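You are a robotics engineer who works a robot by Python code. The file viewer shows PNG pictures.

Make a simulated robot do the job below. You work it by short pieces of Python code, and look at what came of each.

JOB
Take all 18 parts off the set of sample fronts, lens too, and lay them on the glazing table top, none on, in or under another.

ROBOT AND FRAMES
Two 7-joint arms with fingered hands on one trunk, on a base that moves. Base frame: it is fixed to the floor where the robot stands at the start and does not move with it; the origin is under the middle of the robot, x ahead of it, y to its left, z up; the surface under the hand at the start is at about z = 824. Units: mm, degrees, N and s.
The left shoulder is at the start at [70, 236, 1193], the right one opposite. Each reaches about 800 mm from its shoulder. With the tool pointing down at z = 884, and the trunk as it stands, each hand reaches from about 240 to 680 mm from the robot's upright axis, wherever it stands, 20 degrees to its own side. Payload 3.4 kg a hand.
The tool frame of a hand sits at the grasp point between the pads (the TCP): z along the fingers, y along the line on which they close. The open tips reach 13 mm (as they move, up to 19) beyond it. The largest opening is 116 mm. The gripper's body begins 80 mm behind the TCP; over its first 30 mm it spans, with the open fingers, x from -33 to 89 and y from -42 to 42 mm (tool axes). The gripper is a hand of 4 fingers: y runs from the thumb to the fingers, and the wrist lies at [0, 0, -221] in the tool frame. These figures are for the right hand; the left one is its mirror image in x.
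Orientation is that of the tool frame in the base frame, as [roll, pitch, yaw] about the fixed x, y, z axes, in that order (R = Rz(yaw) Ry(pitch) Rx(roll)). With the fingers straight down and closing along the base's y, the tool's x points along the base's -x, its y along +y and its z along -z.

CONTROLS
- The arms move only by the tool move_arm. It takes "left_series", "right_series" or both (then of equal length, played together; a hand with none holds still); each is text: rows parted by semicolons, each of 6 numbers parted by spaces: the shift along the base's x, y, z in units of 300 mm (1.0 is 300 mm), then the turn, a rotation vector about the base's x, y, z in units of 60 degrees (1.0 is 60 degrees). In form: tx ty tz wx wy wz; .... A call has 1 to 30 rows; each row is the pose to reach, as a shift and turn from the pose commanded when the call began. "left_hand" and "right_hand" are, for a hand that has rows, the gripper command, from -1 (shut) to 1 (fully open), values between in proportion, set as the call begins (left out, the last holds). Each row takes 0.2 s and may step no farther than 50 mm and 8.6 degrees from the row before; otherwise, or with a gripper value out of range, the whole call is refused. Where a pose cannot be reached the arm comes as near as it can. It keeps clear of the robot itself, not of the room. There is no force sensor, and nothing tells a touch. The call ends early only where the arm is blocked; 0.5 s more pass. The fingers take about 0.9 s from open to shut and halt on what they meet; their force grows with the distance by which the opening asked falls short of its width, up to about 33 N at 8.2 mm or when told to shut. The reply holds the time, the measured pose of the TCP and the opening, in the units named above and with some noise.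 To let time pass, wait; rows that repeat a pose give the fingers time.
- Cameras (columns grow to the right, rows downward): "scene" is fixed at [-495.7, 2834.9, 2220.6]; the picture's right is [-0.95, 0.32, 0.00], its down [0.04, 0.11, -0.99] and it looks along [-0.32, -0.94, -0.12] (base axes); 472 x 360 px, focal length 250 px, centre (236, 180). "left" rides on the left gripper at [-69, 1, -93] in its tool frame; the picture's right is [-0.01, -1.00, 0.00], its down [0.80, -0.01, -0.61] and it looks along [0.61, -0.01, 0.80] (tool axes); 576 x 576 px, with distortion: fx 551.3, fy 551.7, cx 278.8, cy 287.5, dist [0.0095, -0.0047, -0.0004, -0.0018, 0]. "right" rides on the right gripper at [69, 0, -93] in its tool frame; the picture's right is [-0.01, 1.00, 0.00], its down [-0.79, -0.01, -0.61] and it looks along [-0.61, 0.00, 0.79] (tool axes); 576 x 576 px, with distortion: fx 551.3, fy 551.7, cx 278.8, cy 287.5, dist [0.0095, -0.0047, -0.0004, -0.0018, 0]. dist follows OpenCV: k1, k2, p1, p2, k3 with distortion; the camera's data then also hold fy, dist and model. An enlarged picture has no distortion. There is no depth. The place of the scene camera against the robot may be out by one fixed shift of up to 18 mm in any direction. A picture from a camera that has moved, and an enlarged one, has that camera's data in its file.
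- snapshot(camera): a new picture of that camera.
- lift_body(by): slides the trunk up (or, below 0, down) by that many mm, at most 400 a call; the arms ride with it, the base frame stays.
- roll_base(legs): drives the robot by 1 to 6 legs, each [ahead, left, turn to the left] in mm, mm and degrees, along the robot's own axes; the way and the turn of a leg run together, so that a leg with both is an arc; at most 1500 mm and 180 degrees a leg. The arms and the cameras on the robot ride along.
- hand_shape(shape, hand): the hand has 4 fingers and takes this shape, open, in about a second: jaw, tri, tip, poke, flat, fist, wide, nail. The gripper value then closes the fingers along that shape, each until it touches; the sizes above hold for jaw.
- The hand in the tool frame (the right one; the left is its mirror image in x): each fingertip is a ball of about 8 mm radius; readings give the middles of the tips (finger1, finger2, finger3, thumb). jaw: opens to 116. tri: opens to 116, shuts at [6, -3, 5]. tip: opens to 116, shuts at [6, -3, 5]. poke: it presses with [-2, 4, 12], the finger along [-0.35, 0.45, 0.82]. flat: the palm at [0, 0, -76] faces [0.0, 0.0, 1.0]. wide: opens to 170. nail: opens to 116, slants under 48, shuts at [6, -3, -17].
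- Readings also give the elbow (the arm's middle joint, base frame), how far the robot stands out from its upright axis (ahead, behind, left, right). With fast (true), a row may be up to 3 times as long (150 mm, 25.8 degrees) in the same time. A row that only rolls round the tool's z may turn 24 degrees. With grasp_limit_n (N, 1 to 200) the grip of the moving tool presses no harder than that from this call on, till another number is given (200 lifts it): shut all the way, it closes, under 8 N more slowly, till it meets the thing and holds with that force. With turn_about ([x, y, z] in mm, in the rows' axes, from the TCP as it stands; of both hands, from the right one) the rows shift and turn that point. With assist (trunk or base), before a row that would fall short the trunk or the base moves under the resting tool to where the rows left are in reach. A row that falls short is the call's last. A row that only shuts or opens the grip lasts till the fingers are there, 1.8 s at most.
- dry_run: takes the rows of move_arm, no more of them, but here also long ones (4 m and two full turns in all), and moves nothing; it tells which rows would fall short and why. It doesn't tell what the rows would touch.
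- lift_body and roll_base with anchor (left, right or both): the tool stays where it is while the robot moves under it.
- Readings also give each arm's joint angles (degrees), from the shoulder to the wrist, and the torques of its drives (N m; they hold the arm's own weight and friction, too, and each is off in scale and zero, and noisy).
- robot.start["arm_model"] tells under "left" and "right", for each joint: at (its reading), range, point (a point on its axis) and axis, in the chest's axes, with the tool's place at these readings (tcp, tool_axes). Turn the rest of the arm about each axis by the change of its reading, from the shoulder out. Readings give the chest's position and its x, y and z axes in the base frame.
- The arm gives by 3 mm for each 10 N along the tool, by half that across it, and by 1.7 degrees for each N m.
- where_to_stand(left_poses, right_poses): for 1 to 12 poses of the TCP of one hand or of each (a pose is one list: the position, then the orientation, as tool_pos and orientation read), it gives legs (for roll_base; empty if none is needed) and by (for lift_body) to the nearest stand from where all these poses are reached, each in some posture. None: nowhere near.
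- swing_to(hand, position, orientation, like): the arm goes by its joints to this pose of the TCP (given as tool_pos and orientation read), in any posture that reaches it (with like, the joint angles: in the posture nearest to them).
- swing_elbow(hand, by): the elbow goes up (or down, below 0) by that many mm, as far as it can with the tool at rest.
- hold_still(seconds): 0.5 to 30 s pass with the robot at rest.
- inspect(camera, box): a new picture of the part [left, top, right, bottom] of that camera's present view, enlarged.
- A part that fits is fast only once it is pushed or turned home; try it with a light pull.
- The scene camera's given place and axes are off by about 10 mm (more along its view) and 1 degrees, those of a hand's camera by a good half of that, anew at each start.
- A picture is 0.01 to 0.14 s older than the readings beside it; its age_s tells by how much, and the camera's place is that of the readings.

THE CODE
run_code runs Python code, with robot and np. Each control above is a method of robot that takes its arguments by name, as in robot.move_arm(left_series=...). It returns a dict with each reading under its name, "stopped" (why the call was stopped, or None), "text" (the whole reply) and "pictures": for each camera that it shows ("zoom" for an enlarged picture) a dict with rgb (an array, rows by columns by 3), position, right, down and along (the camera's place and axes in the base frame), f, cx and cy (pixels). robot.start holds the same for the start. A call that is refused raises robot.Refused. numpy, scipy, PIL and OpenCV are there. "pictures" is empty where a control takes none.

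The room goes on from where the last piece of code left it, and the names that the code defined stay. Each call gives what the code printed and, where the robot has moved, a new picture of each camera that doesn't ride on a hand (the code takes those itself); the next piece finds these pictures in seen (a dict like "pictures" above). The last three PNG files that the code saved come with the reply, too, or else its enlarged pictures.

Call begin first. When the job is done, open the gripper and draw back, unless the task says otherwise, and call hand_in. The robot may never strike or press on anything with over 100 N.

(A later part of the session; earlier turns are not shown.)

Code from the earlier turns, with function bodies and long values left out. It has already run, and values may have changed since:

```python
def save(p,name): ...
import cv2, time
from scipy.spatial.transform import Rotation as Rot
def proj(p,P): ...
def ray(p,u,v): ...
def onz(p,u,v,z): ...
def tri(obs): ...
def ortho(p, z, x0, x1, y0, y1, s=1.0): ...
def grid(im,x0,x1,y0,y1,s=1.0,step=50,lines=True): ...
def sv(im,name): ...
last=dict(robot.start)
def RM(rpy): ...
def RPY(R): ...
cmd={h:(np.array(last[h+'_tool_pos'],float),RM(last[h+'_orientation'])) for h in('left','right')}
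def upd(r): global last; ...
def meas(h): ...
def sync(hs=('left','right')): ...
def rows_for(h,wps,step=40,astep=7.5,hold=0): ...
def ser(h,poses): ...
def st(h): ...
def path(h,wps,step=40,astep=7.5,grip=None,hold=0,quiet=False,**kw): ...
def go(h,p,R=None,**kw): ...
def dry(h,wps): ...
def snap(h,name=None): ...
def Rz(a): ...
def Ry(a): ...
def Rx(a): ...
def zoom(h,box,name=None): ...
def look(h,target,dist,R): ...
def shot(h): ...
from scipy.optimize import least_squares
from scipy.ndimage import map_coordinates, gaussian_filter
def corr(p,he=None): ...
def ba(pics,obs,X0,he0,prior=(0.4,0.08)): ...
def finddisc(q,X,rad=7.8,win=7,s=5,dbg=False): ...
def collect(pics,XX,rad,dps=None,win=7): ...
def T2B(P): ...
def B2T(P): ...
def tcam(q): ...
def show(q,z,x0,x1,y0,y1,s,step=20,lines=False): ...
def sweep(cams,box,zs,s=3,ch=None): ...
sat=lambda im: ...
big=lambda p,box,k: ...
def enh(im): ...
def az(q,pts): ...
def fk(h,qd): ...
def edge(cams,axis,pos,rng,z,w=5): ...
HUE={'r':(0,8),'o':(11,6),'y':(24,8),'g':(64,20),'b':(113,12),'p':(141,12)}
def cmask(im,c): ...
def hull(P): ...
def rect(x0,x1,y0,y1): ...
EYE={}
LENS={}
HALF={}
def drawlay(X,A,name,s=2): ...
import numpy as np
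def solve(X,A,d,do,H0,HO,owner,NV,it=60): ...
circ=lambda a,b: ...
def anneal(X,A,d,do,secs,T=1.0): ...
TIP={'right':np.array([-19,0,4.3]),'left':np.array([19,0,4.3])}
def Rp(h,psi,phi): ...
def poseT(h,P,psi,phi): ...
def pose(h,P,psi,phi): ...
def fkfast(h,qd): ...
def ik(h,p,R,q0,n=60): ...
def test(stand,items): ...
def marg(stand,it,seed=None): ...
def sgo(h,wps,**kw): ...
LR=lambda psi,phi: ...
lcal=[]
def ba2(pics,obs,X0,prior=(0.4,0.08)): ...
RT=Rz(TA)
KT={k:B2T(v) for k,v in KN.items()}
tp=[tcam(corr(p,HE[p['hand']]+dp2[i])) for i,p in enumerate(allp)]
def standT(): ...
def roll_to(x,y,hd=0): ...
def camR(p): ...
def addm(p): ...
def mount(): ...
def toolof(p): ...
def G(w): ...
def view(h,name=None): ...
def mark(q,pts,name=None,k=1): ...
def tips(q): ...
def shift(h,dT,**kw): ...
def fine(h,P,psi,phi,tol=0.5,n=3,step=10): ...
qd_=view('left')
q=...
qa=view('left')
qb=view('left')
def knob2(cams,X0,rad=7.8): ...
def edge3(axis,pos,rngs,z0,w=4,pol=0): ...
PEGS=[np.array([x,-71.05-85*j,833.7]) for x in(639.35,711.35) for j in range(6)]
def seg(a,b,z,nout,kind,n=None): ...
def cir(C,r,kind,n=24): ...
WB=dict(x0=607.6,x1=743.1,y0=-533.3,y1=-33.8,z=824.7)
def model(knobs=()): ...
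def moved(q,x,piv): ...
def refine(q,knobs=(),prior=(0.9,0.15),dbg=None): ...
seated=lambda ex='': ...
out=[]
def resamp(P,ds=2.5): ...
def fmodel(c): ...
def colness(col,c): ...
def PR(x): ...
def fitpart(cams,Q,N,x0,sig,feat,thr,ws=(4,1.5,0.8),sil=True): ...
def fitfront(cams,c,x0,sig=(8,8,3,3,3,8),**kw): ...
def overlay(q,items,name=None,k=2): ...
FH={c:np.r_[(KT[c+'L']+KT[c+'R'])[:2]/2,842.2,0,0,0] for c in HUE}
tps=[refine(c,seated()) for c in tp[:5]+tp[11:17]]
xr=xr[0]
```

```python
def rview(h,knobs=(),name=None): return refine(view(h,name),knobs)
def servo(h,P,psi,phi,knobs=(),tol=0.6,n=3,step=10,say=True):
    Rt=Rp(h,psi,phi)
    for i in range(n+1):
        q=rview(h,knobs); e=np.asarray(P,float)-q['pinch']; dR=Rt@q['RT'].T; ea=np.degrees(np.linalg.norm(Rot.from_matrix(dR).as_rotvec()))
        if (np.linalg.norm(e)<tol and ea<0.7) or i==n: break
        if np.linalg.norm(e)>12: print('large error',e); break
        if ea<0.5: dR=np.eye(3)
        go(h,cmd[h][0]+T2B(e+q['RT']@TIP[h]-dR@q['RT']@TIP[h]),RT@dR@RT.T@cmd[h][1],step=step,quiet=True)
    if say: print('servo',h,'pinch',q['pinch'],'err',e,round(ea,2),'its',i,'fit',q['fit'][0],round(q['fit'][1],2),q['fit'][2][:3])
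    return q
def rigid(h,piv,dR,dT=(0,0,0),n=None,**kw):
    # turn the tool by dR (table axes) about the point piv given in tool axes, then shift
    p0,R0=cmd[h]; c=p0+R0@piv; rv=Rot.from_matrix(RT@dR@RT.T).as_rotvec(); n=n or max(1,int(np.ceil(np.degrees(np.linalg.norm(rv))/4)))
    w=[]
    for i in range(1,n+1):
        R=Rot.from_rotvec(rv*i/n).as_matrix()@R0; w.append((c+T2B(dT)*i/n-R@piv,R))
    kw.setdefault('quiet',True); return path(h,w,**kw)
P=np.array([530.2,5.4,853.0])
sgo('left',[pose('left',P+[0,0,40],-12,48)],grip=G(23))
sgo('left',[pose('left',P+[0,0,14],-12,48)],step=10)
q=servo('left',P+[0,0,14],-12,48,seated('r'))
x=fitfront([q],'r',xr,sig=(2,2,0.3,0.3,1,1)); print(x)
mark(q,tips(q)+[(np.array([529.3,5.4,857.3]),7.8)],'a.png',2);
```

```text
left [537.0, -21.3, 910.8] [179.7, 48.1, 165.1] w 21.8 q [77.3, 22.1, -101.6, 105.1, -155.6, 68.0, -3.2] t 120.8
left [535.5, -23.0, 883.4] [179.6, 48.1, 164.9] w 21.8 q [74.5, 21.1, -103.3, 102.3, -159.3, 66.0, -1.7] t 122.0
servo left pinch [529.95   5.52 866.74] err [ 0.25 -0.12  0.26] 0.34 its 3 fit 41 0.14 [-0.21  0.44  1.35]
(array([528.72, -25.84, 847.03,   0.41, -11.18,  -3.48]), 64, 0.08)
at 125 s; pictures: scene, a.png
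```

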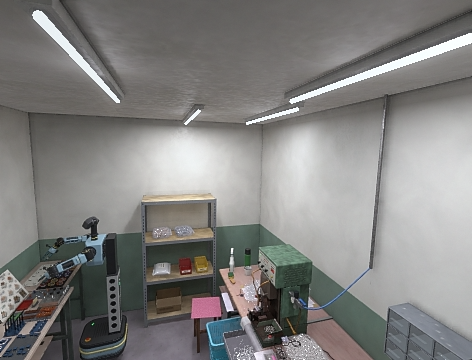

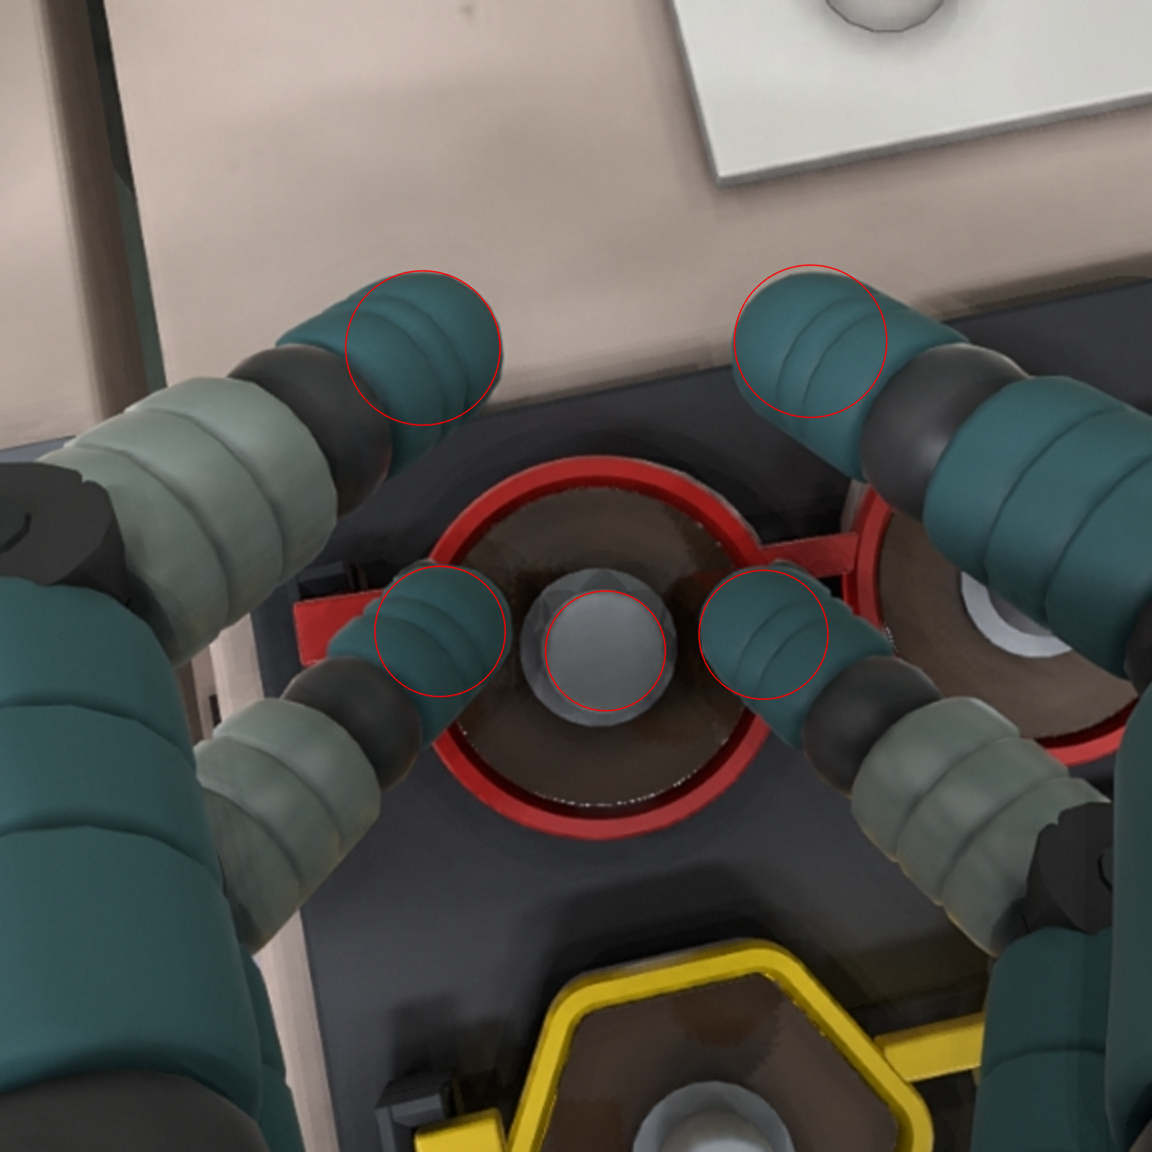

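```python
shift('left',[-0.3,0.2,-14],step=5)
q=rview('left',seated('r')); print(q['pinch'],q['fit'][:2])
go('left',cmd['left'][0],grip=G(6),grasp_limit_n=14,hold=1); print(last['left_fingertips'])
shift('left',[0,0,3],step=2)
rigid('left',TIP['left'],Ry(8)@Rz(3.4),[4.3,-3.5,0])
q=rview('left',seated('r')); print(q['pinch'],q['fit'][:2])
x=fitfront([q],'r',FH['r']+[0,0,5,0,0,0],sig=(3,3,2,3,4,4)); print(x)
overlay(q,[(fmodel('r')[0],x[0])],'a.png');
```

```text
[529.46   5.14 856.27] (36, 0.11197568055665388)
left [539.0, -23.1, 871.9] [-179.7, 47.9, 165.2] w 5.1 q [73.0, 20.5, -103.8, 100.1, -160.7, 64.2, -1.1] t 128.6
[[-18.7, 10.7, 5.0], [18.7, 13.1, 6.1], [19.3, -15.6, 6.1], [-19.4, -11.3, 5.1]]
[534.93   0.87 855.5 ] (20, 0.07133921239505794)
(array([535.47, -30.57, 847.23,  -1.13,   7.14,  -0.02]), 59, 0.08)
at 131 s; pictures: scene, a.png
```

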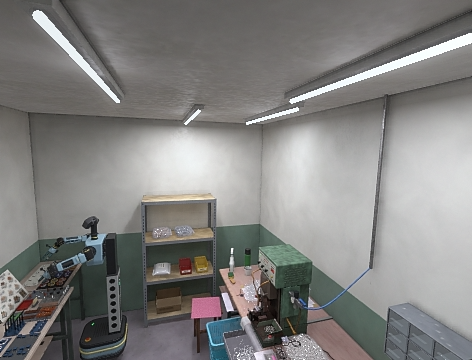

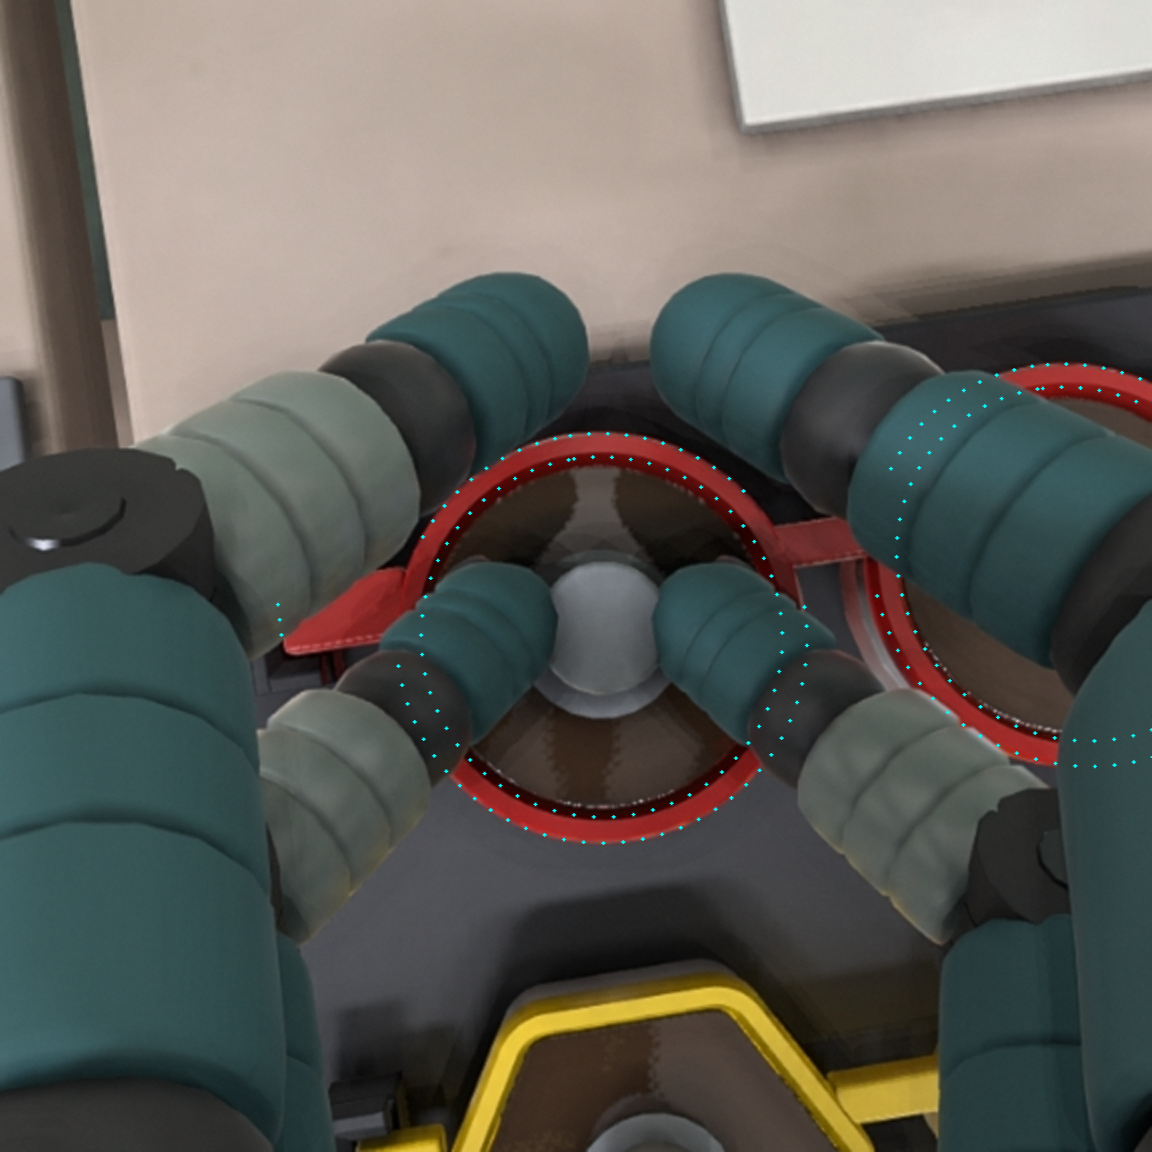

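```python
rigid('left',TIP['left'],Ry(-4),[-1.2,1.0,0])
shift('left',[0,0,-5.5],step=1.5,hold=1)
q=rview('left',seated('r')); print(q['pinch'],q['fit'][:2]); print(fitfront([q],'r',FH['r'],sig=(3,3,2,3,4,4)))
go('left',cmd['left'][0],grip=G(21),hold=1,quiet=True)
shift('left',[0,0,15],step=4)
sgo('left',[pose('left',[540,-25,935],-40,45)],grip=G(80))
qa=rview('left',seated('r')); print(fitfront([qa],'r',FH['r'],sig=(3,3,2,3,4,4)))
for k in('rL','rR'):
    d=finddisc(qa,KT[k],7.8,6); print(k,None if d is None else d['P']-KT[k])
save(qa,'a.png')
```

```text
[533.1    1.75 851.85] (19, 0.08522684444342439)
(array([534.5 , -29.68, 843.36,  -0.55,   3.52,   0.07]), 61, 0.09)
left [542.4, -56.7, 952.3] [179.8, 45.0, 137.0] w 80.0 q [86.5, 26.0, -101.8, 101.3, -130.8, 43.2, -38.2] t 138.7
(array([534.86, -26.59, 842.57,  -1.3 ,  -1.28,   0.59]), 30, 0.21)
rL [-0.95 -7.3   0.  ]
rR [5.48 1.37 0.  ]
at 139 s; pictures: scene, a.png
```

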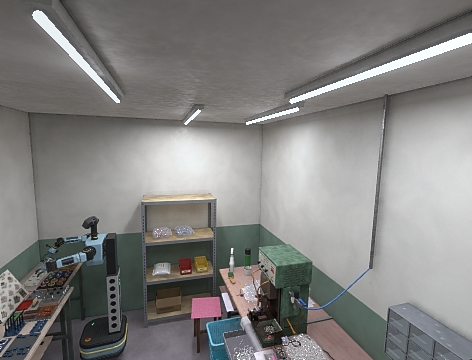

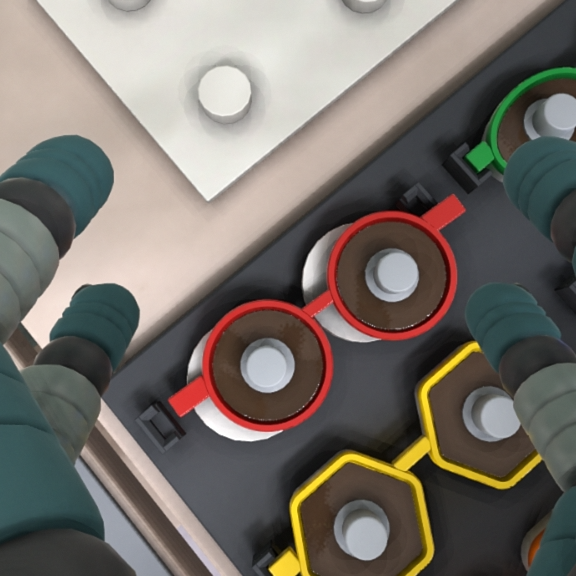

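```python
sgo('left',[pose('left',[520,-20,930],-85,60)],grip=G(100))
qb=rview('left',seated('r'))
x=fitfront([qa,qb],'r',FH['r']+[-2,-12,2,0,0,-2],sig=(8,8,4,4,4,8)); print(x); xr=x[0]
for k,s_ in(('rL',1),('rR',-1)):
    g0=xr[:3]+PR(xr)@[0,31.5*s_,11]; print(k,g0,knob2([qa,qb],g0))
sv(np.hstack([overlay(c,[(fmodel('r')[0],xr)],k=1.5) for c in(qa,qb)]),'a.png')
zoom('left',[130,110,480,460],'z1.png');
```

```text
left [517.0, -50.6, 947.5] [-179.9, 59.9, 92.2] w 100.0 q [68.5, 32.6, -84.6, 83.8, -55.1, 40.4, -154.8] t 141.2
(array([531.17, -39.14, 845.29,  -1.85,  -2.83,  -4.33]), 270, 0.09)
rL [533.08  -7.35 855.26] None
rR [528.23 -70.13 857.29] (array([528.67, -70.38, 856.53]), [array([0., 0.]), array([-0.,  0.])])
at 142 s; pictures: scene, a.png, z1.png
```

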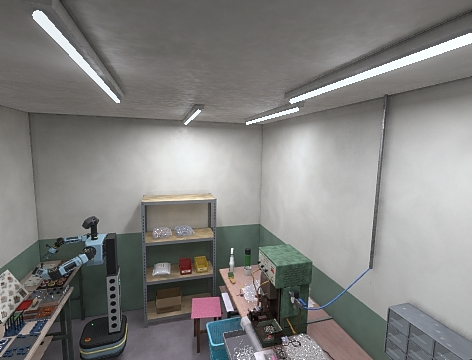

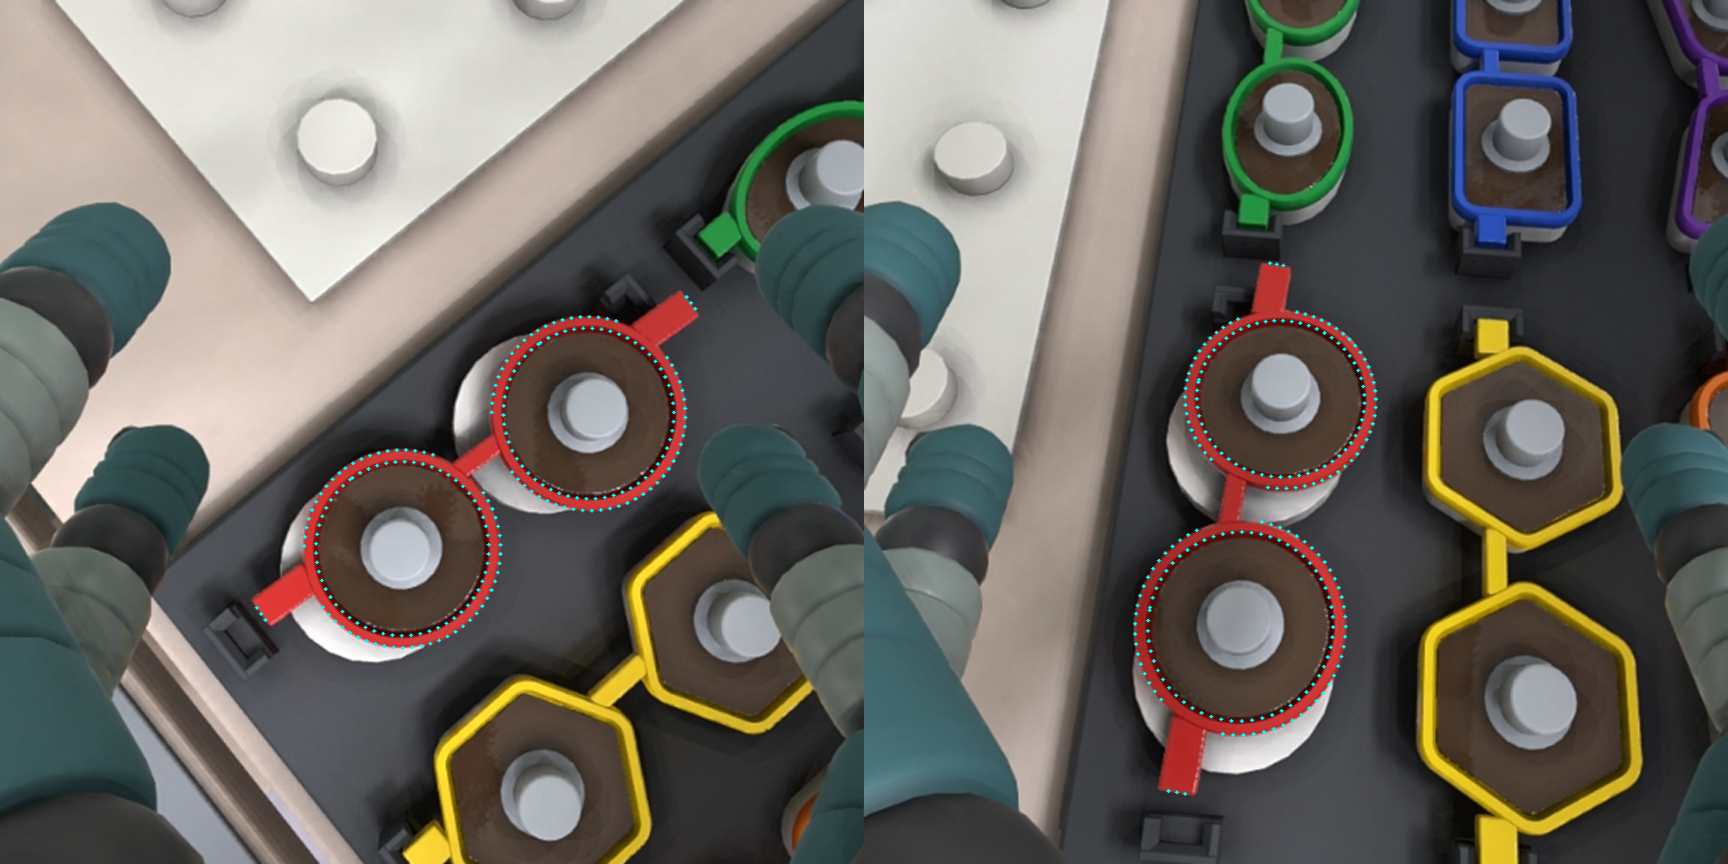

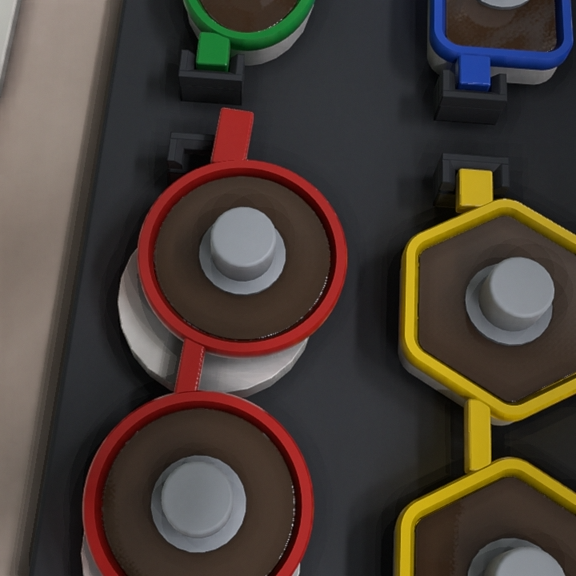

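```python
Kl=np.array([533.3,-7.5,854.8])
sgo('left',[pose('left',Kl+[0,0,70],-90,30),pose('left',Kl+[0,0,35],-94.3,2)],grip=G(21))
wv=look('right',T2B([534,-15,850]),310,RT@Rp('right',62,80)); print(wv[0])
sgo('right',[pose('right',[560,-300,980],30,60),wv],grip=1); print(last['right_elbow'],last['stands out'])
qr=view('right'); q=rview('left',seated('r')); print(q['pinch'],q['fit'])
def zoomat(h,qq,P,half,name=None):
    u,v=proj(qq,P); u=np.clip(u,half,576-half); v=np.clip(v,half,576-half); z=zoom(h,[u-half,v-half,u+half,v+half],name); return z
z=zoomat('right',qr,Kl+[0,-15,20],70)
sv(np.hstack([mark(q,tips(q)+[(Kl,7.8)]),qr['rgb'],z['rgb']]),'a.png')
```

```text
left [528.9, -50.8, 894.8] [-179.7, 2.0, 83.0] w 20.4 q [90.7, -4.9, -110.3, 53.3, -75.5, 72.7, -131.3] t 144.1
[ 466.75 -151.24  995.09]
right [468.2, -151.1, 996.9] [-177.7, -79.8, 57.0] w 116.0 q [-2.4, 67.5, -19.2, 119.1, -40.3, 25.1, -173.5] t 147.1
[92.6, -484.5, 1082.5] [588.0, 263.0, 291.0, 562.0]
[532.    -7.41 889.31] (19, 0.15203297794967985, array([ 0.3 , -0.06,  0.45, -0.02, -0.04,  0.06]), array([0.22, 0.26, 0.26, 0.14, 0.14, 0.11]))
at 148 s; pictures: scene, a.png
```

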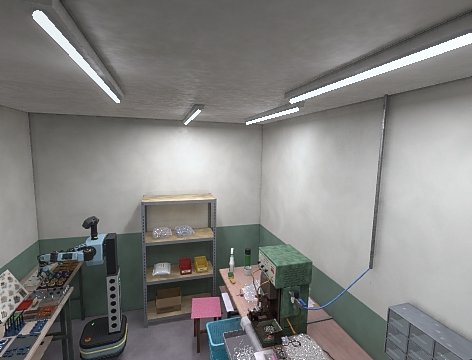

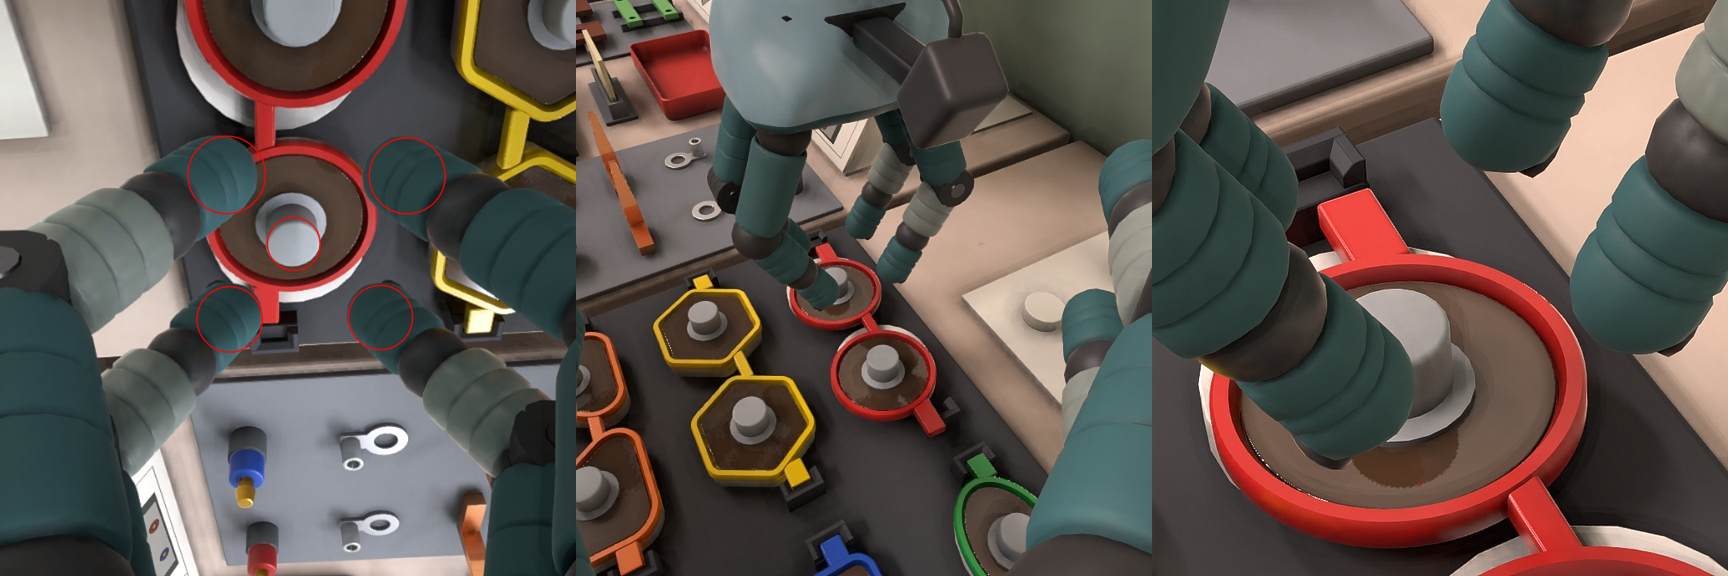

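```python
def both(P,name,extra=(),half=60):
    q=rview('left',seated('r')); qr=view('right'); z=zoomat('right',qr,P,half)
    print('pinch',q['pinch'],q['fit'][:2],'tips',last['left_fingertips'])
    im=np.hstack([q['rgb'],z['rgb']]); sv(im,name); return q,refine(qr,seated('r'))
sgo('left',[pose('left',Kl+[0,0,10],-94.3,5)],step=10)
q=servo('left',Kl+[0,0,10],-94.3,5,seated('r'))
d=finddisc(q,Kl,7.8,5); print(d['P'],d['sd'])
shift('left',[0,0,851-q['pinch'][2]],step=4)
q,qr=both(Kl+[0,-15,5],'a.png')
go('left',cmd['left'][0],grip=G(6),grasp_limit_n=14,hold=1,quiet=True)
shift('left',[0,0,3.5],step=2)
rigid('left',TIP['left'],Rz(4.3),[1.2,9.4,0],n=4)
q,qr=both(Kl+[0,-15,5],'b.png')
print(fitfront([q,qr],'r',FH['r']+[0,0,4,0,0,0],sig=(3,3,2,3,4,4)))
```

```text
left [527.7, -51.9, 869.9] [180.0, 5.1, 82.9] w 20.4 q [88.0, -3.4, -111.0, 53.6, -75.4, 68.1, -132.6] t 149.3
servo left pinch [533.23  -7.27 864.07] err [ 0.07 -0.23  0.73] 0.21 its 3 fit 0 0 [0. 0. 0.]
[533.57  -8.03 854.8 ] 6.7172236
pinch [532.7   -6.03 854.39] (0, 0) tips [[-18.9, 16.7, 5.0], [19.2, 17.9, 4.3], [19.2, -18.9, 5.1], [-19.0, -19.6, 4.8]]
pinch [532.61   3.99 854.87] (11, 0.843368896386295) tips [[-19.2, 3.6, 0.7], [19.7, 13.4, 4.0], [19.2, -12.8, 4.2], [-18.8, -6.8, 2.0]]
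(array([533.68, -31.84, 850.84,  -1.63,   0.71,  -0.36]), 88, 0.12)
at 159 s; pictures: scene, a.png, b.png
```

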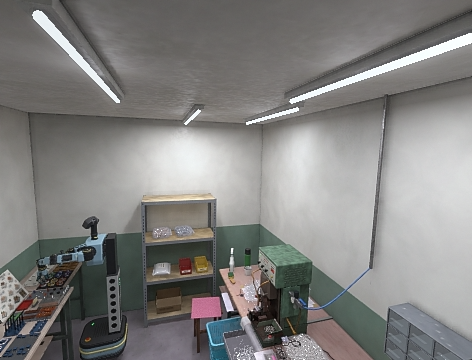

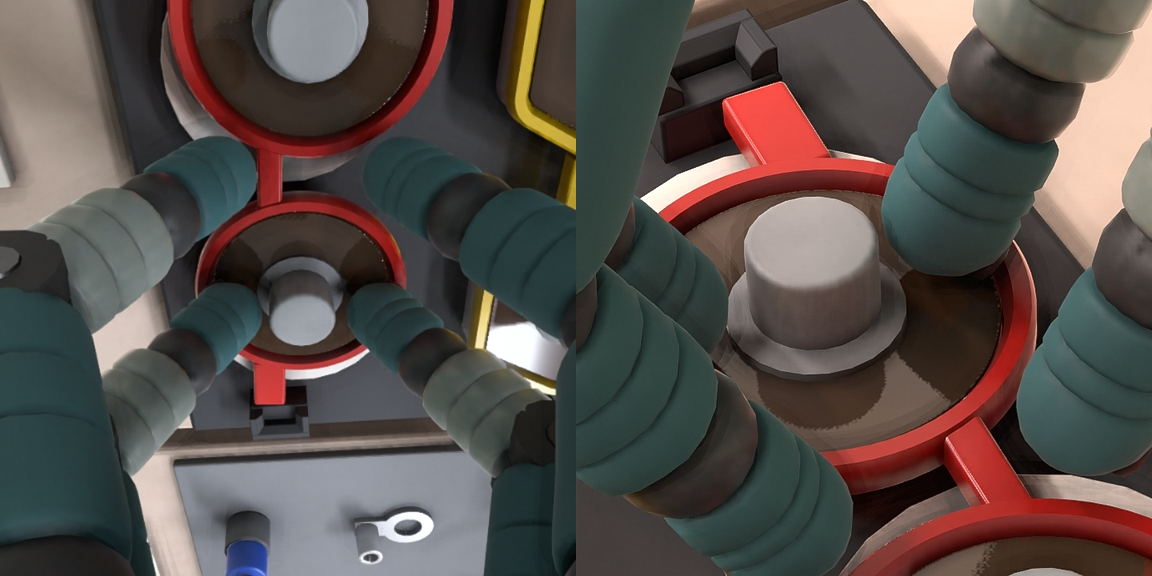

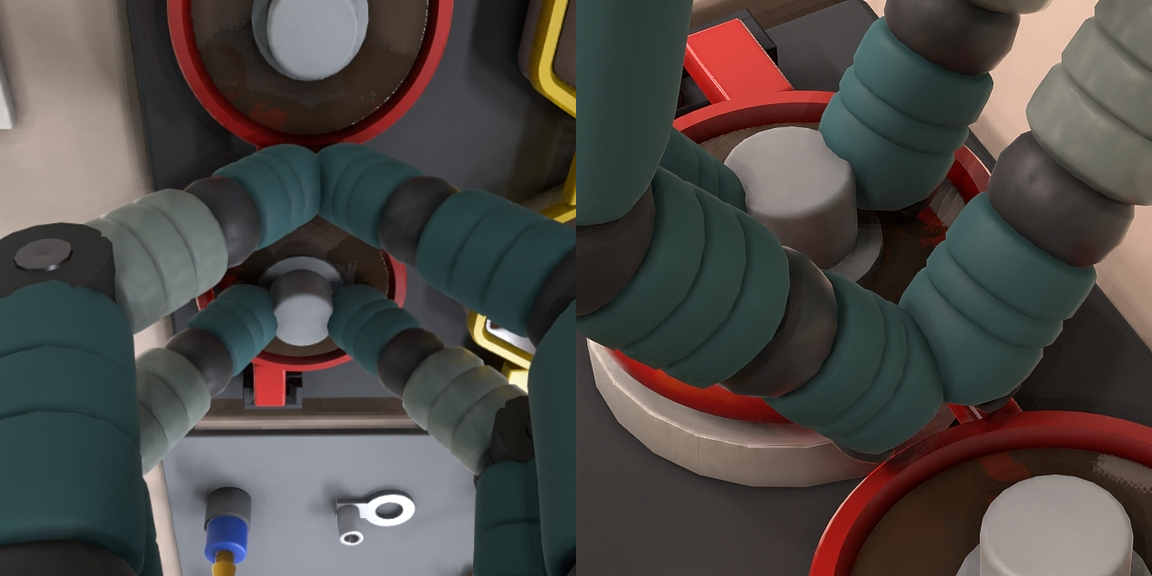

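```python
print(qr['fit'], fitfront([qr],'r',FH['r']+[0,0,6,0,0,0],sig=(3,3,3,3,4,4)), q['fit'])
shift('left',[0,1.2,-3],step=1.5,hold=1)
q,qr=both(Kl+[0,-15,5],'a.png',half=100)
print(fitfront([qr],'r',FH['r']+[0,0,3,0,0,0],sig=(3,3,2,3,4,4)))
shift('left',[0,0,-3.5],step=1.5,hold=1)
q,qr=both(Kl+[0,-15,5],'b.png',half=100)
print(fitfront([qr],'r',FH['r']+[0,0,0,0,0,0],sig=(3,3,2,3,4,4)),last['left_joint torques'])
```

```text
(181, 0.133506305812674, array([ 0.83,  0.72, -0.59,  0.09,  0.02,  0.  ]), array([0.27, 0.32, 0.29, 0.1 , 0.08, 0.05])) (array([534.04, -29.28, 846.79,  -0.56,  -0.77,   2.79]), 66, 0.09) (11, 0.843368896386295, array([-1.92,  0.  , -0.49,  0.01,  0.04, -0.03]), array([0.29, 0.9 , 0.87, 0.15, 0.15, 0.15]))
pinch [534.13   4.99 851.7 ] (0, 0) tips [[-19.2, 3.6, 0.7], [19.7, 13.4, 4.0], [19.2, -12.8, 4.2], [-18.8, -6.8, 2.0]]
(array([533.93, -28.65, 843.46,  -0.1 ,  -0.51,   3.44]), 67, 0.07)
pinch [533.94   4.52 851.24] (0, 0) tips [[-19.2, 3.6, 0.7], [19.7, 13.4, 4.0], [19.2, -12.8, 4.2], [-18.8, -6.8, 2.0]]
(array([533.73, -28.82, 841.52,   0.62,  -0.45,   3.35]), 68, 0.07) [12.3, 0.24, 3.58, -2.34, -0.28, -0.25, 0.16]
at 163 s; pictures: scene, a.png, b.png
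```

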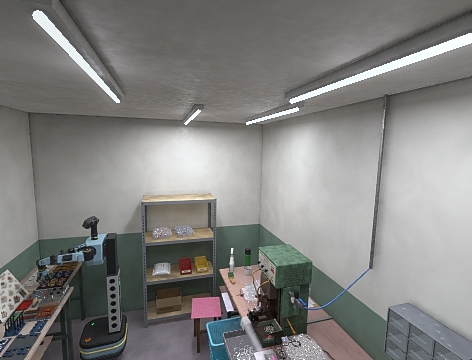

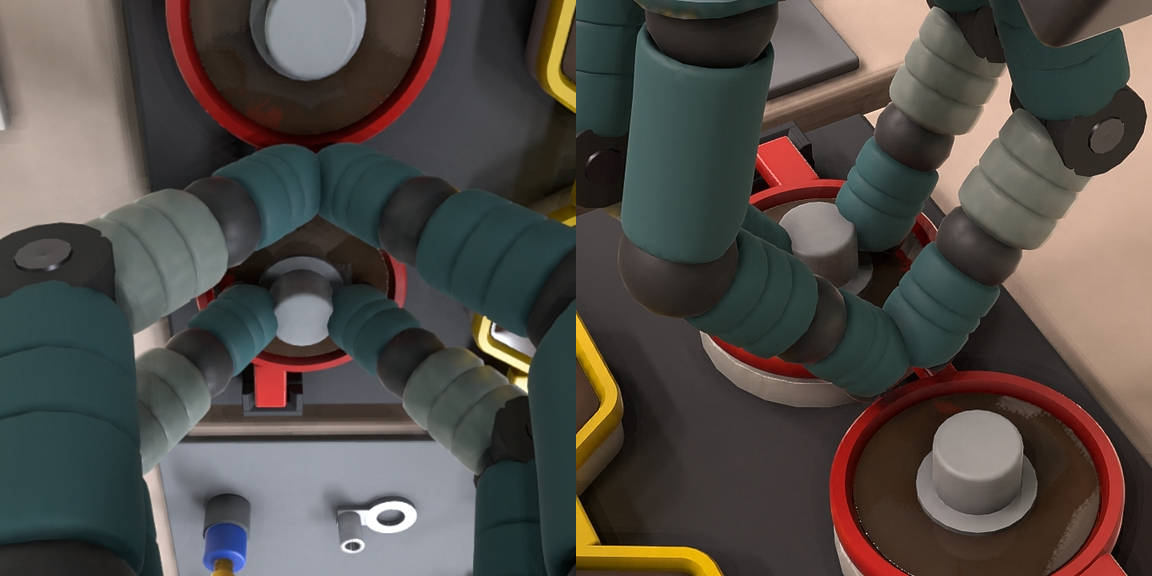

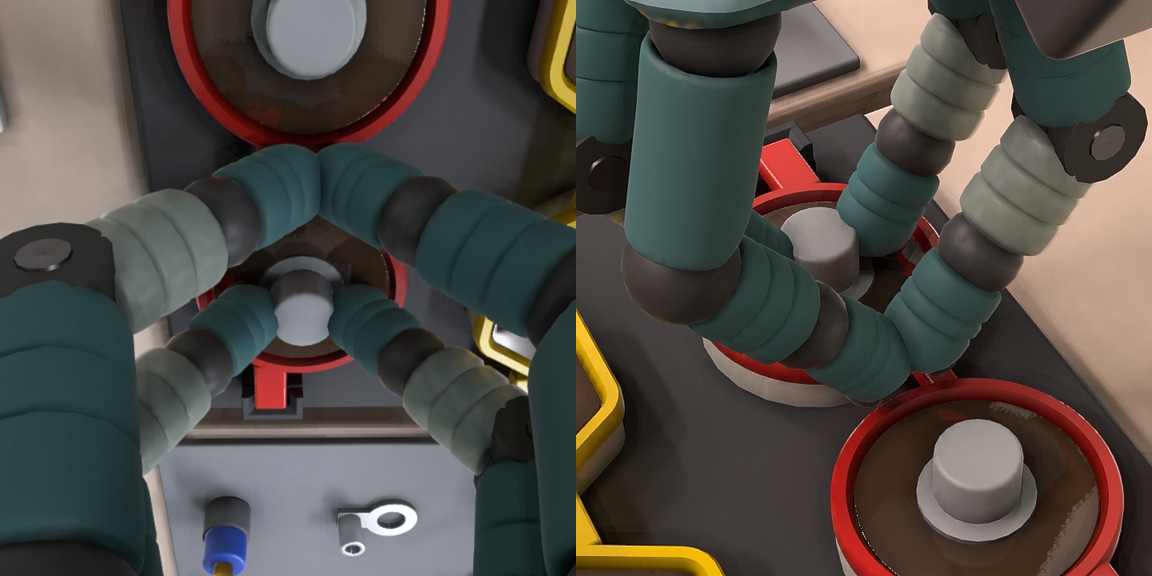

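```python
def lean(psi,dphi): return Rz(psi)@Ry(-dphi)@Rz(-psi)
IDLE={'left':np.array([-19,0,1.5]),'right':np.array([19,0,1.5])}
shift('left',[0,-0.5,1.5],step=2)
rigid('left',TIP['left'],lean(-90,-9),n=5)
q,qr=both(Kl+[0,-15,5],'a.png',half=80); print(last['left_joint torques'],last['left_orientation'])
rigid('left',IDLE['left'],lean(-90,-6),n=4)
q,qr=both(Kl+[0,-15,5],'b.png',half=80); print(last['left_joint torques'],last['left_orientation'])
```

```text
pinch [532.61   2.39 852.39] (9, 0.6232153455042445) tips [[-19.2, 3.6, 0.7], [19.7, 13.4, 4.0], [19.2, -12.8, 4.2], [-19.3, -6.3, 1.4]]
[12.09, -0.18, 2.22, -2.67, -0.7, -0.34, 0.32] [-179.9, -3.5, 86.9]
pinch [533.55   2.02 857.23] (9, 0.38672100523221975) tips [[-19.1, 4.9, 1.4], [19.6, 13.4, 3.7], [18.6, -11.7, 4.3], [-18.2, -6.0, 1.0]]
[10.69, -0.38, 1.4, -2.43, -0.37, 0.08, 0.25] [180.0, -9.8, 87.1]
at 168 s; pictures: scene, a.png, b.png
```

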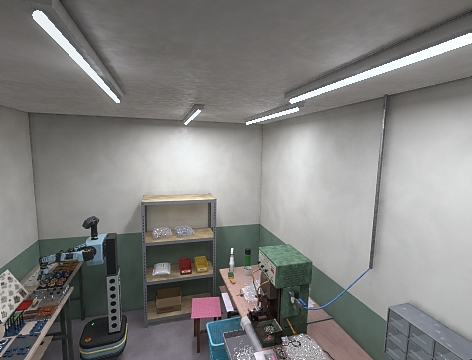

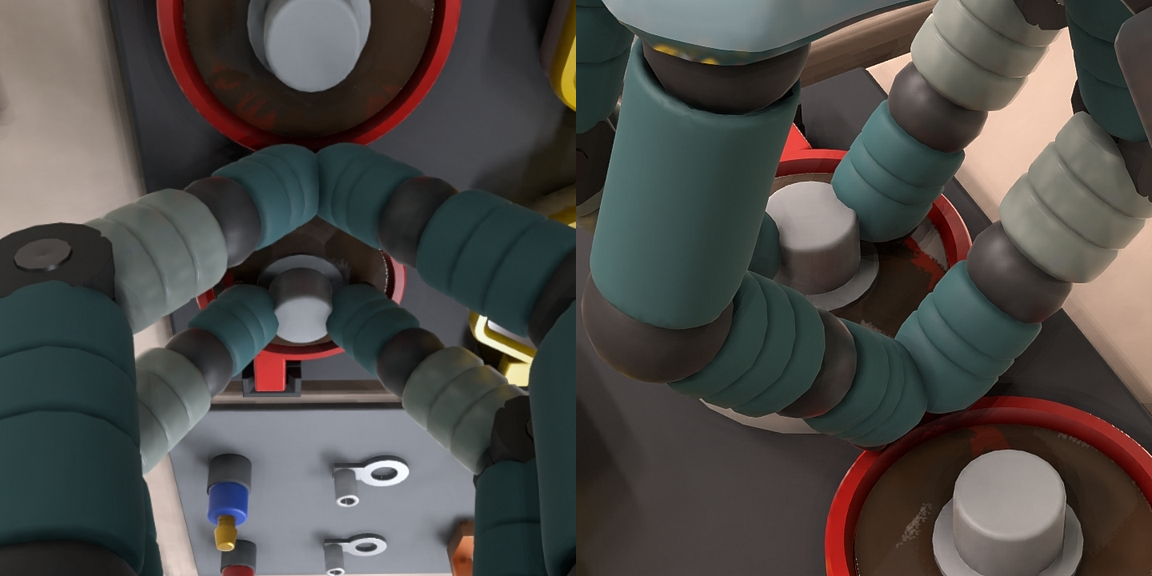

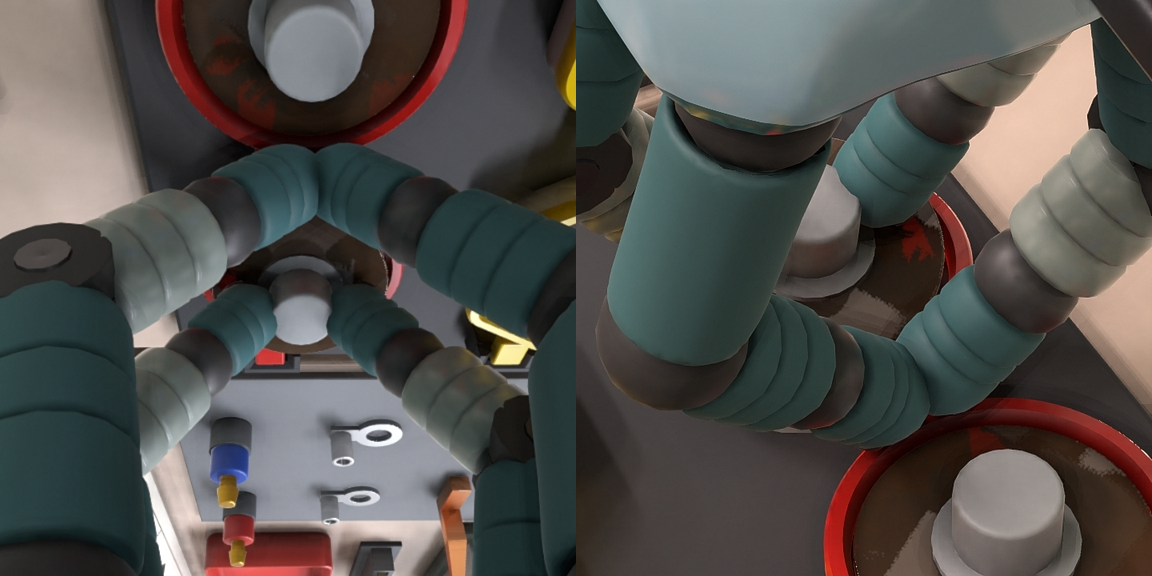

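```python
rigid('left',TIP['left'],lean(-90,6),[0,0,6],n=4)
q,qr=both(Kl+[0,-5,5],'a.png',half=90)
rigid('left',TIP['left'],lean(-90,9),[0,0,14],n=4)
q,qr=both(Kl+[0,-5,10],'b.png',half=90); print(fitfront([qr],'r',FH['r'],sig=(3,3,2,3,4,4)))
```

```text
pinch [533.08   2.94 859.58] (13, 0.6136760754989687) tips [[-19.2, 3.7, 1.1], [19.6, 13.4, 3.7], [18.6, -11.7, 4.3], [-19.1, -6.7, 1.5]]
pinch [535.05   2.95 874.56] (13, 0.1140122313288947) tips [[-19.2, 3.7, 1.1], [19.6, 13.4, 3.7], [18.6, -11.7, 4.3], [-19.1, -6.7, 1.5]]
(array([535.21, -28.73, 841.8 ,   0.53,  -0.06,   0.2 ]), 91, 0.09)
at 173 s; pictures: scene, a.png, b.png
```

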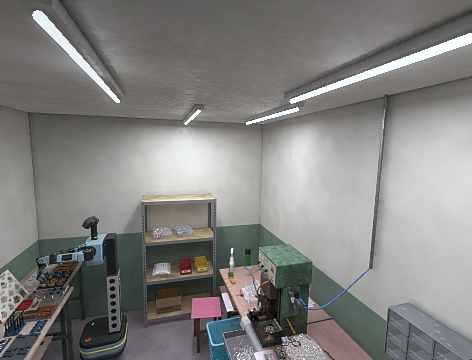

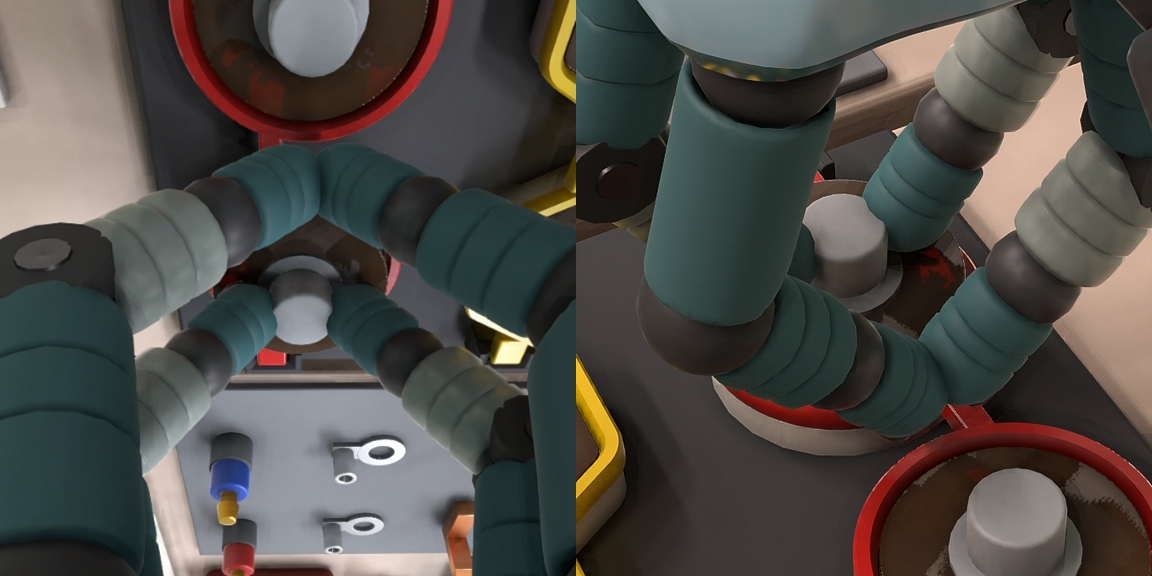

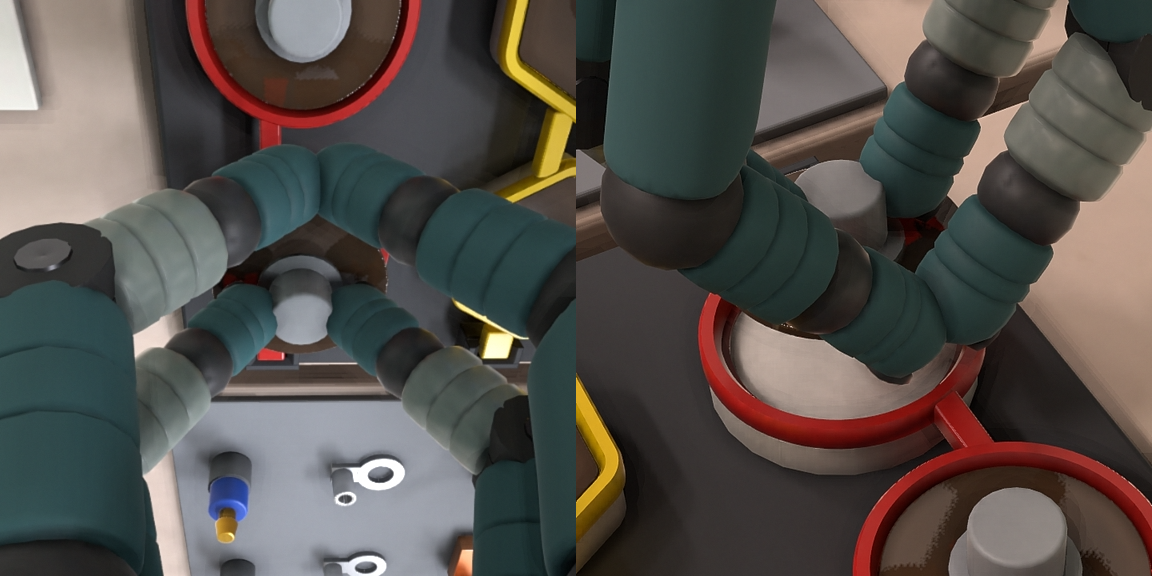

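```python
sgo('left',[pose('left',[534,3,935],-90,5)],step=15)
ql=view('left'); qr=rview('right',seated('r')); z=zoomat('right',qr,ql['pinch']+[0,0,-5],60,'z1.png')
sgo('left',[pose('left',[560,60,935],-90,5)],step=20)
sv_=[]
for P,psi,phi in [([560,-280,970],10,45),([680,-250,950],0,35),([680,-430,950],-15,35),([660,-510,950],-50,40),([600,-480,930],-50,30)]:
    r=sgo('right',[pose('right',P,psi,phi)],grip=G(70))
    if r is None: continue
    print('   ',last['right_elbow'],last['stands out']); c=rview('right',seated('r')); print(c['fit']); sv_.append(c)
sv(np.vstack([np.hstack([c['rgb'] for c in sv_[-4:-2]]),np.hstack([c['rgb'] for c in sv_[-2:]])]),'a.png')
```

```text
left [531.5, -40.3, 940.9] [-179.7, 5.2, 87.1] w 10.6 q [95.4, 1.3, -106.8, 60.1, -73.5, 74.3, -127.0] t 174.3
left [561.0, 13.7, 941.3] [-179.7, 5.2, 87.1] w 10.6 q [94.9, 7.8, -106.6, 59.4, -73.7, 75.2, -134.1] t 176.9
right [556.3, -304.2, 986.8] [-179.5, -45.0, 7.0] w 69.3 q [37.1, 73.2, -41.5, 118.7, -129.5, 55.9, -50.9] t 179.3
    [144.6, -494.1, 1133.5] [615.0, 263.0, 319.0, 566.0]
(212, 0.13957157976598572, array([ 0.01, -0.14,  0.35,  0.09, -0.07, -0.07]), array([0.29, 0.25, 0.26, 0.08, 0.1 , 0.04]))
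right [679.8, -282.0, 963.9] [-179.3, -34.6, -3.0] w 69.3 q [58.6, 38.8, -49.0, 77.9, -135.1, 72.1, -59.4] t 181.2
    [272.6, -393.4, 1093.1] [713.0, 263.0, 319.0, 468.0]
(148, 0.11579182888032102, array([ 1.54,  1.41, -0.1 ,  0.13, -0.07, -0.03]), array([0.32, 0.3 , 0.26, 0.12, 0.12, 0.05]))
right [673.7, -466.3, 964.8] [-179.7, -35.0, -18.0] w 69.3 q [58.8, 49.6, -44.9, 65.2, -130.7, 66.7, -64.7] t 183.5
    [243.8, -429.9, 1115.6] [717.0, 263.0, 319.0, 531.0]
(141, 0.12941277084933905, array([0.11, 1.49, 0.43, 0.08, 0.01, 0.  ]), array([0.32, 0.31, 0.26, 0.11, 0.12, 0.05]))
right [643.9, -551.3, 965.2] [-179.5, -40.0, -53.1] w 69.3 q [59.9, 48.9, -47.3, 61.1, -149.8, 73.8, -30.7] t 185.6
    [250.3, -428.9, 1117.7] [701.0, 263.0, 319.0, 604.0]
(152, 0.08251134958516405, array([-0.02,  0.79,  0.07,  0.03, -0.  , -0.03]), array([0.34, 0.32, 0.24, 0.13, 0.12, 0.06]))
right [587.0, -519.8, 942.5] [-179.9, -29.8, -52.8] w 69.3 q [51.9, 57.0, -44.1, 76.0, -138.7, 82.5, -27.5] t 187.8
    [214.5, -456.3, 1111.5] [644.0, 263.0, 319.0, 573.0]
(114, 0.06530821776630297, array([ 0.3 ,  1.53,  0.5 ,  0.09, -0.05,  0.03]), array([0.28, 0.29, 0.33, 0.14, 0.13, 0.05]))
at 188 s; pictures: scene, z1.png, a.png
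```

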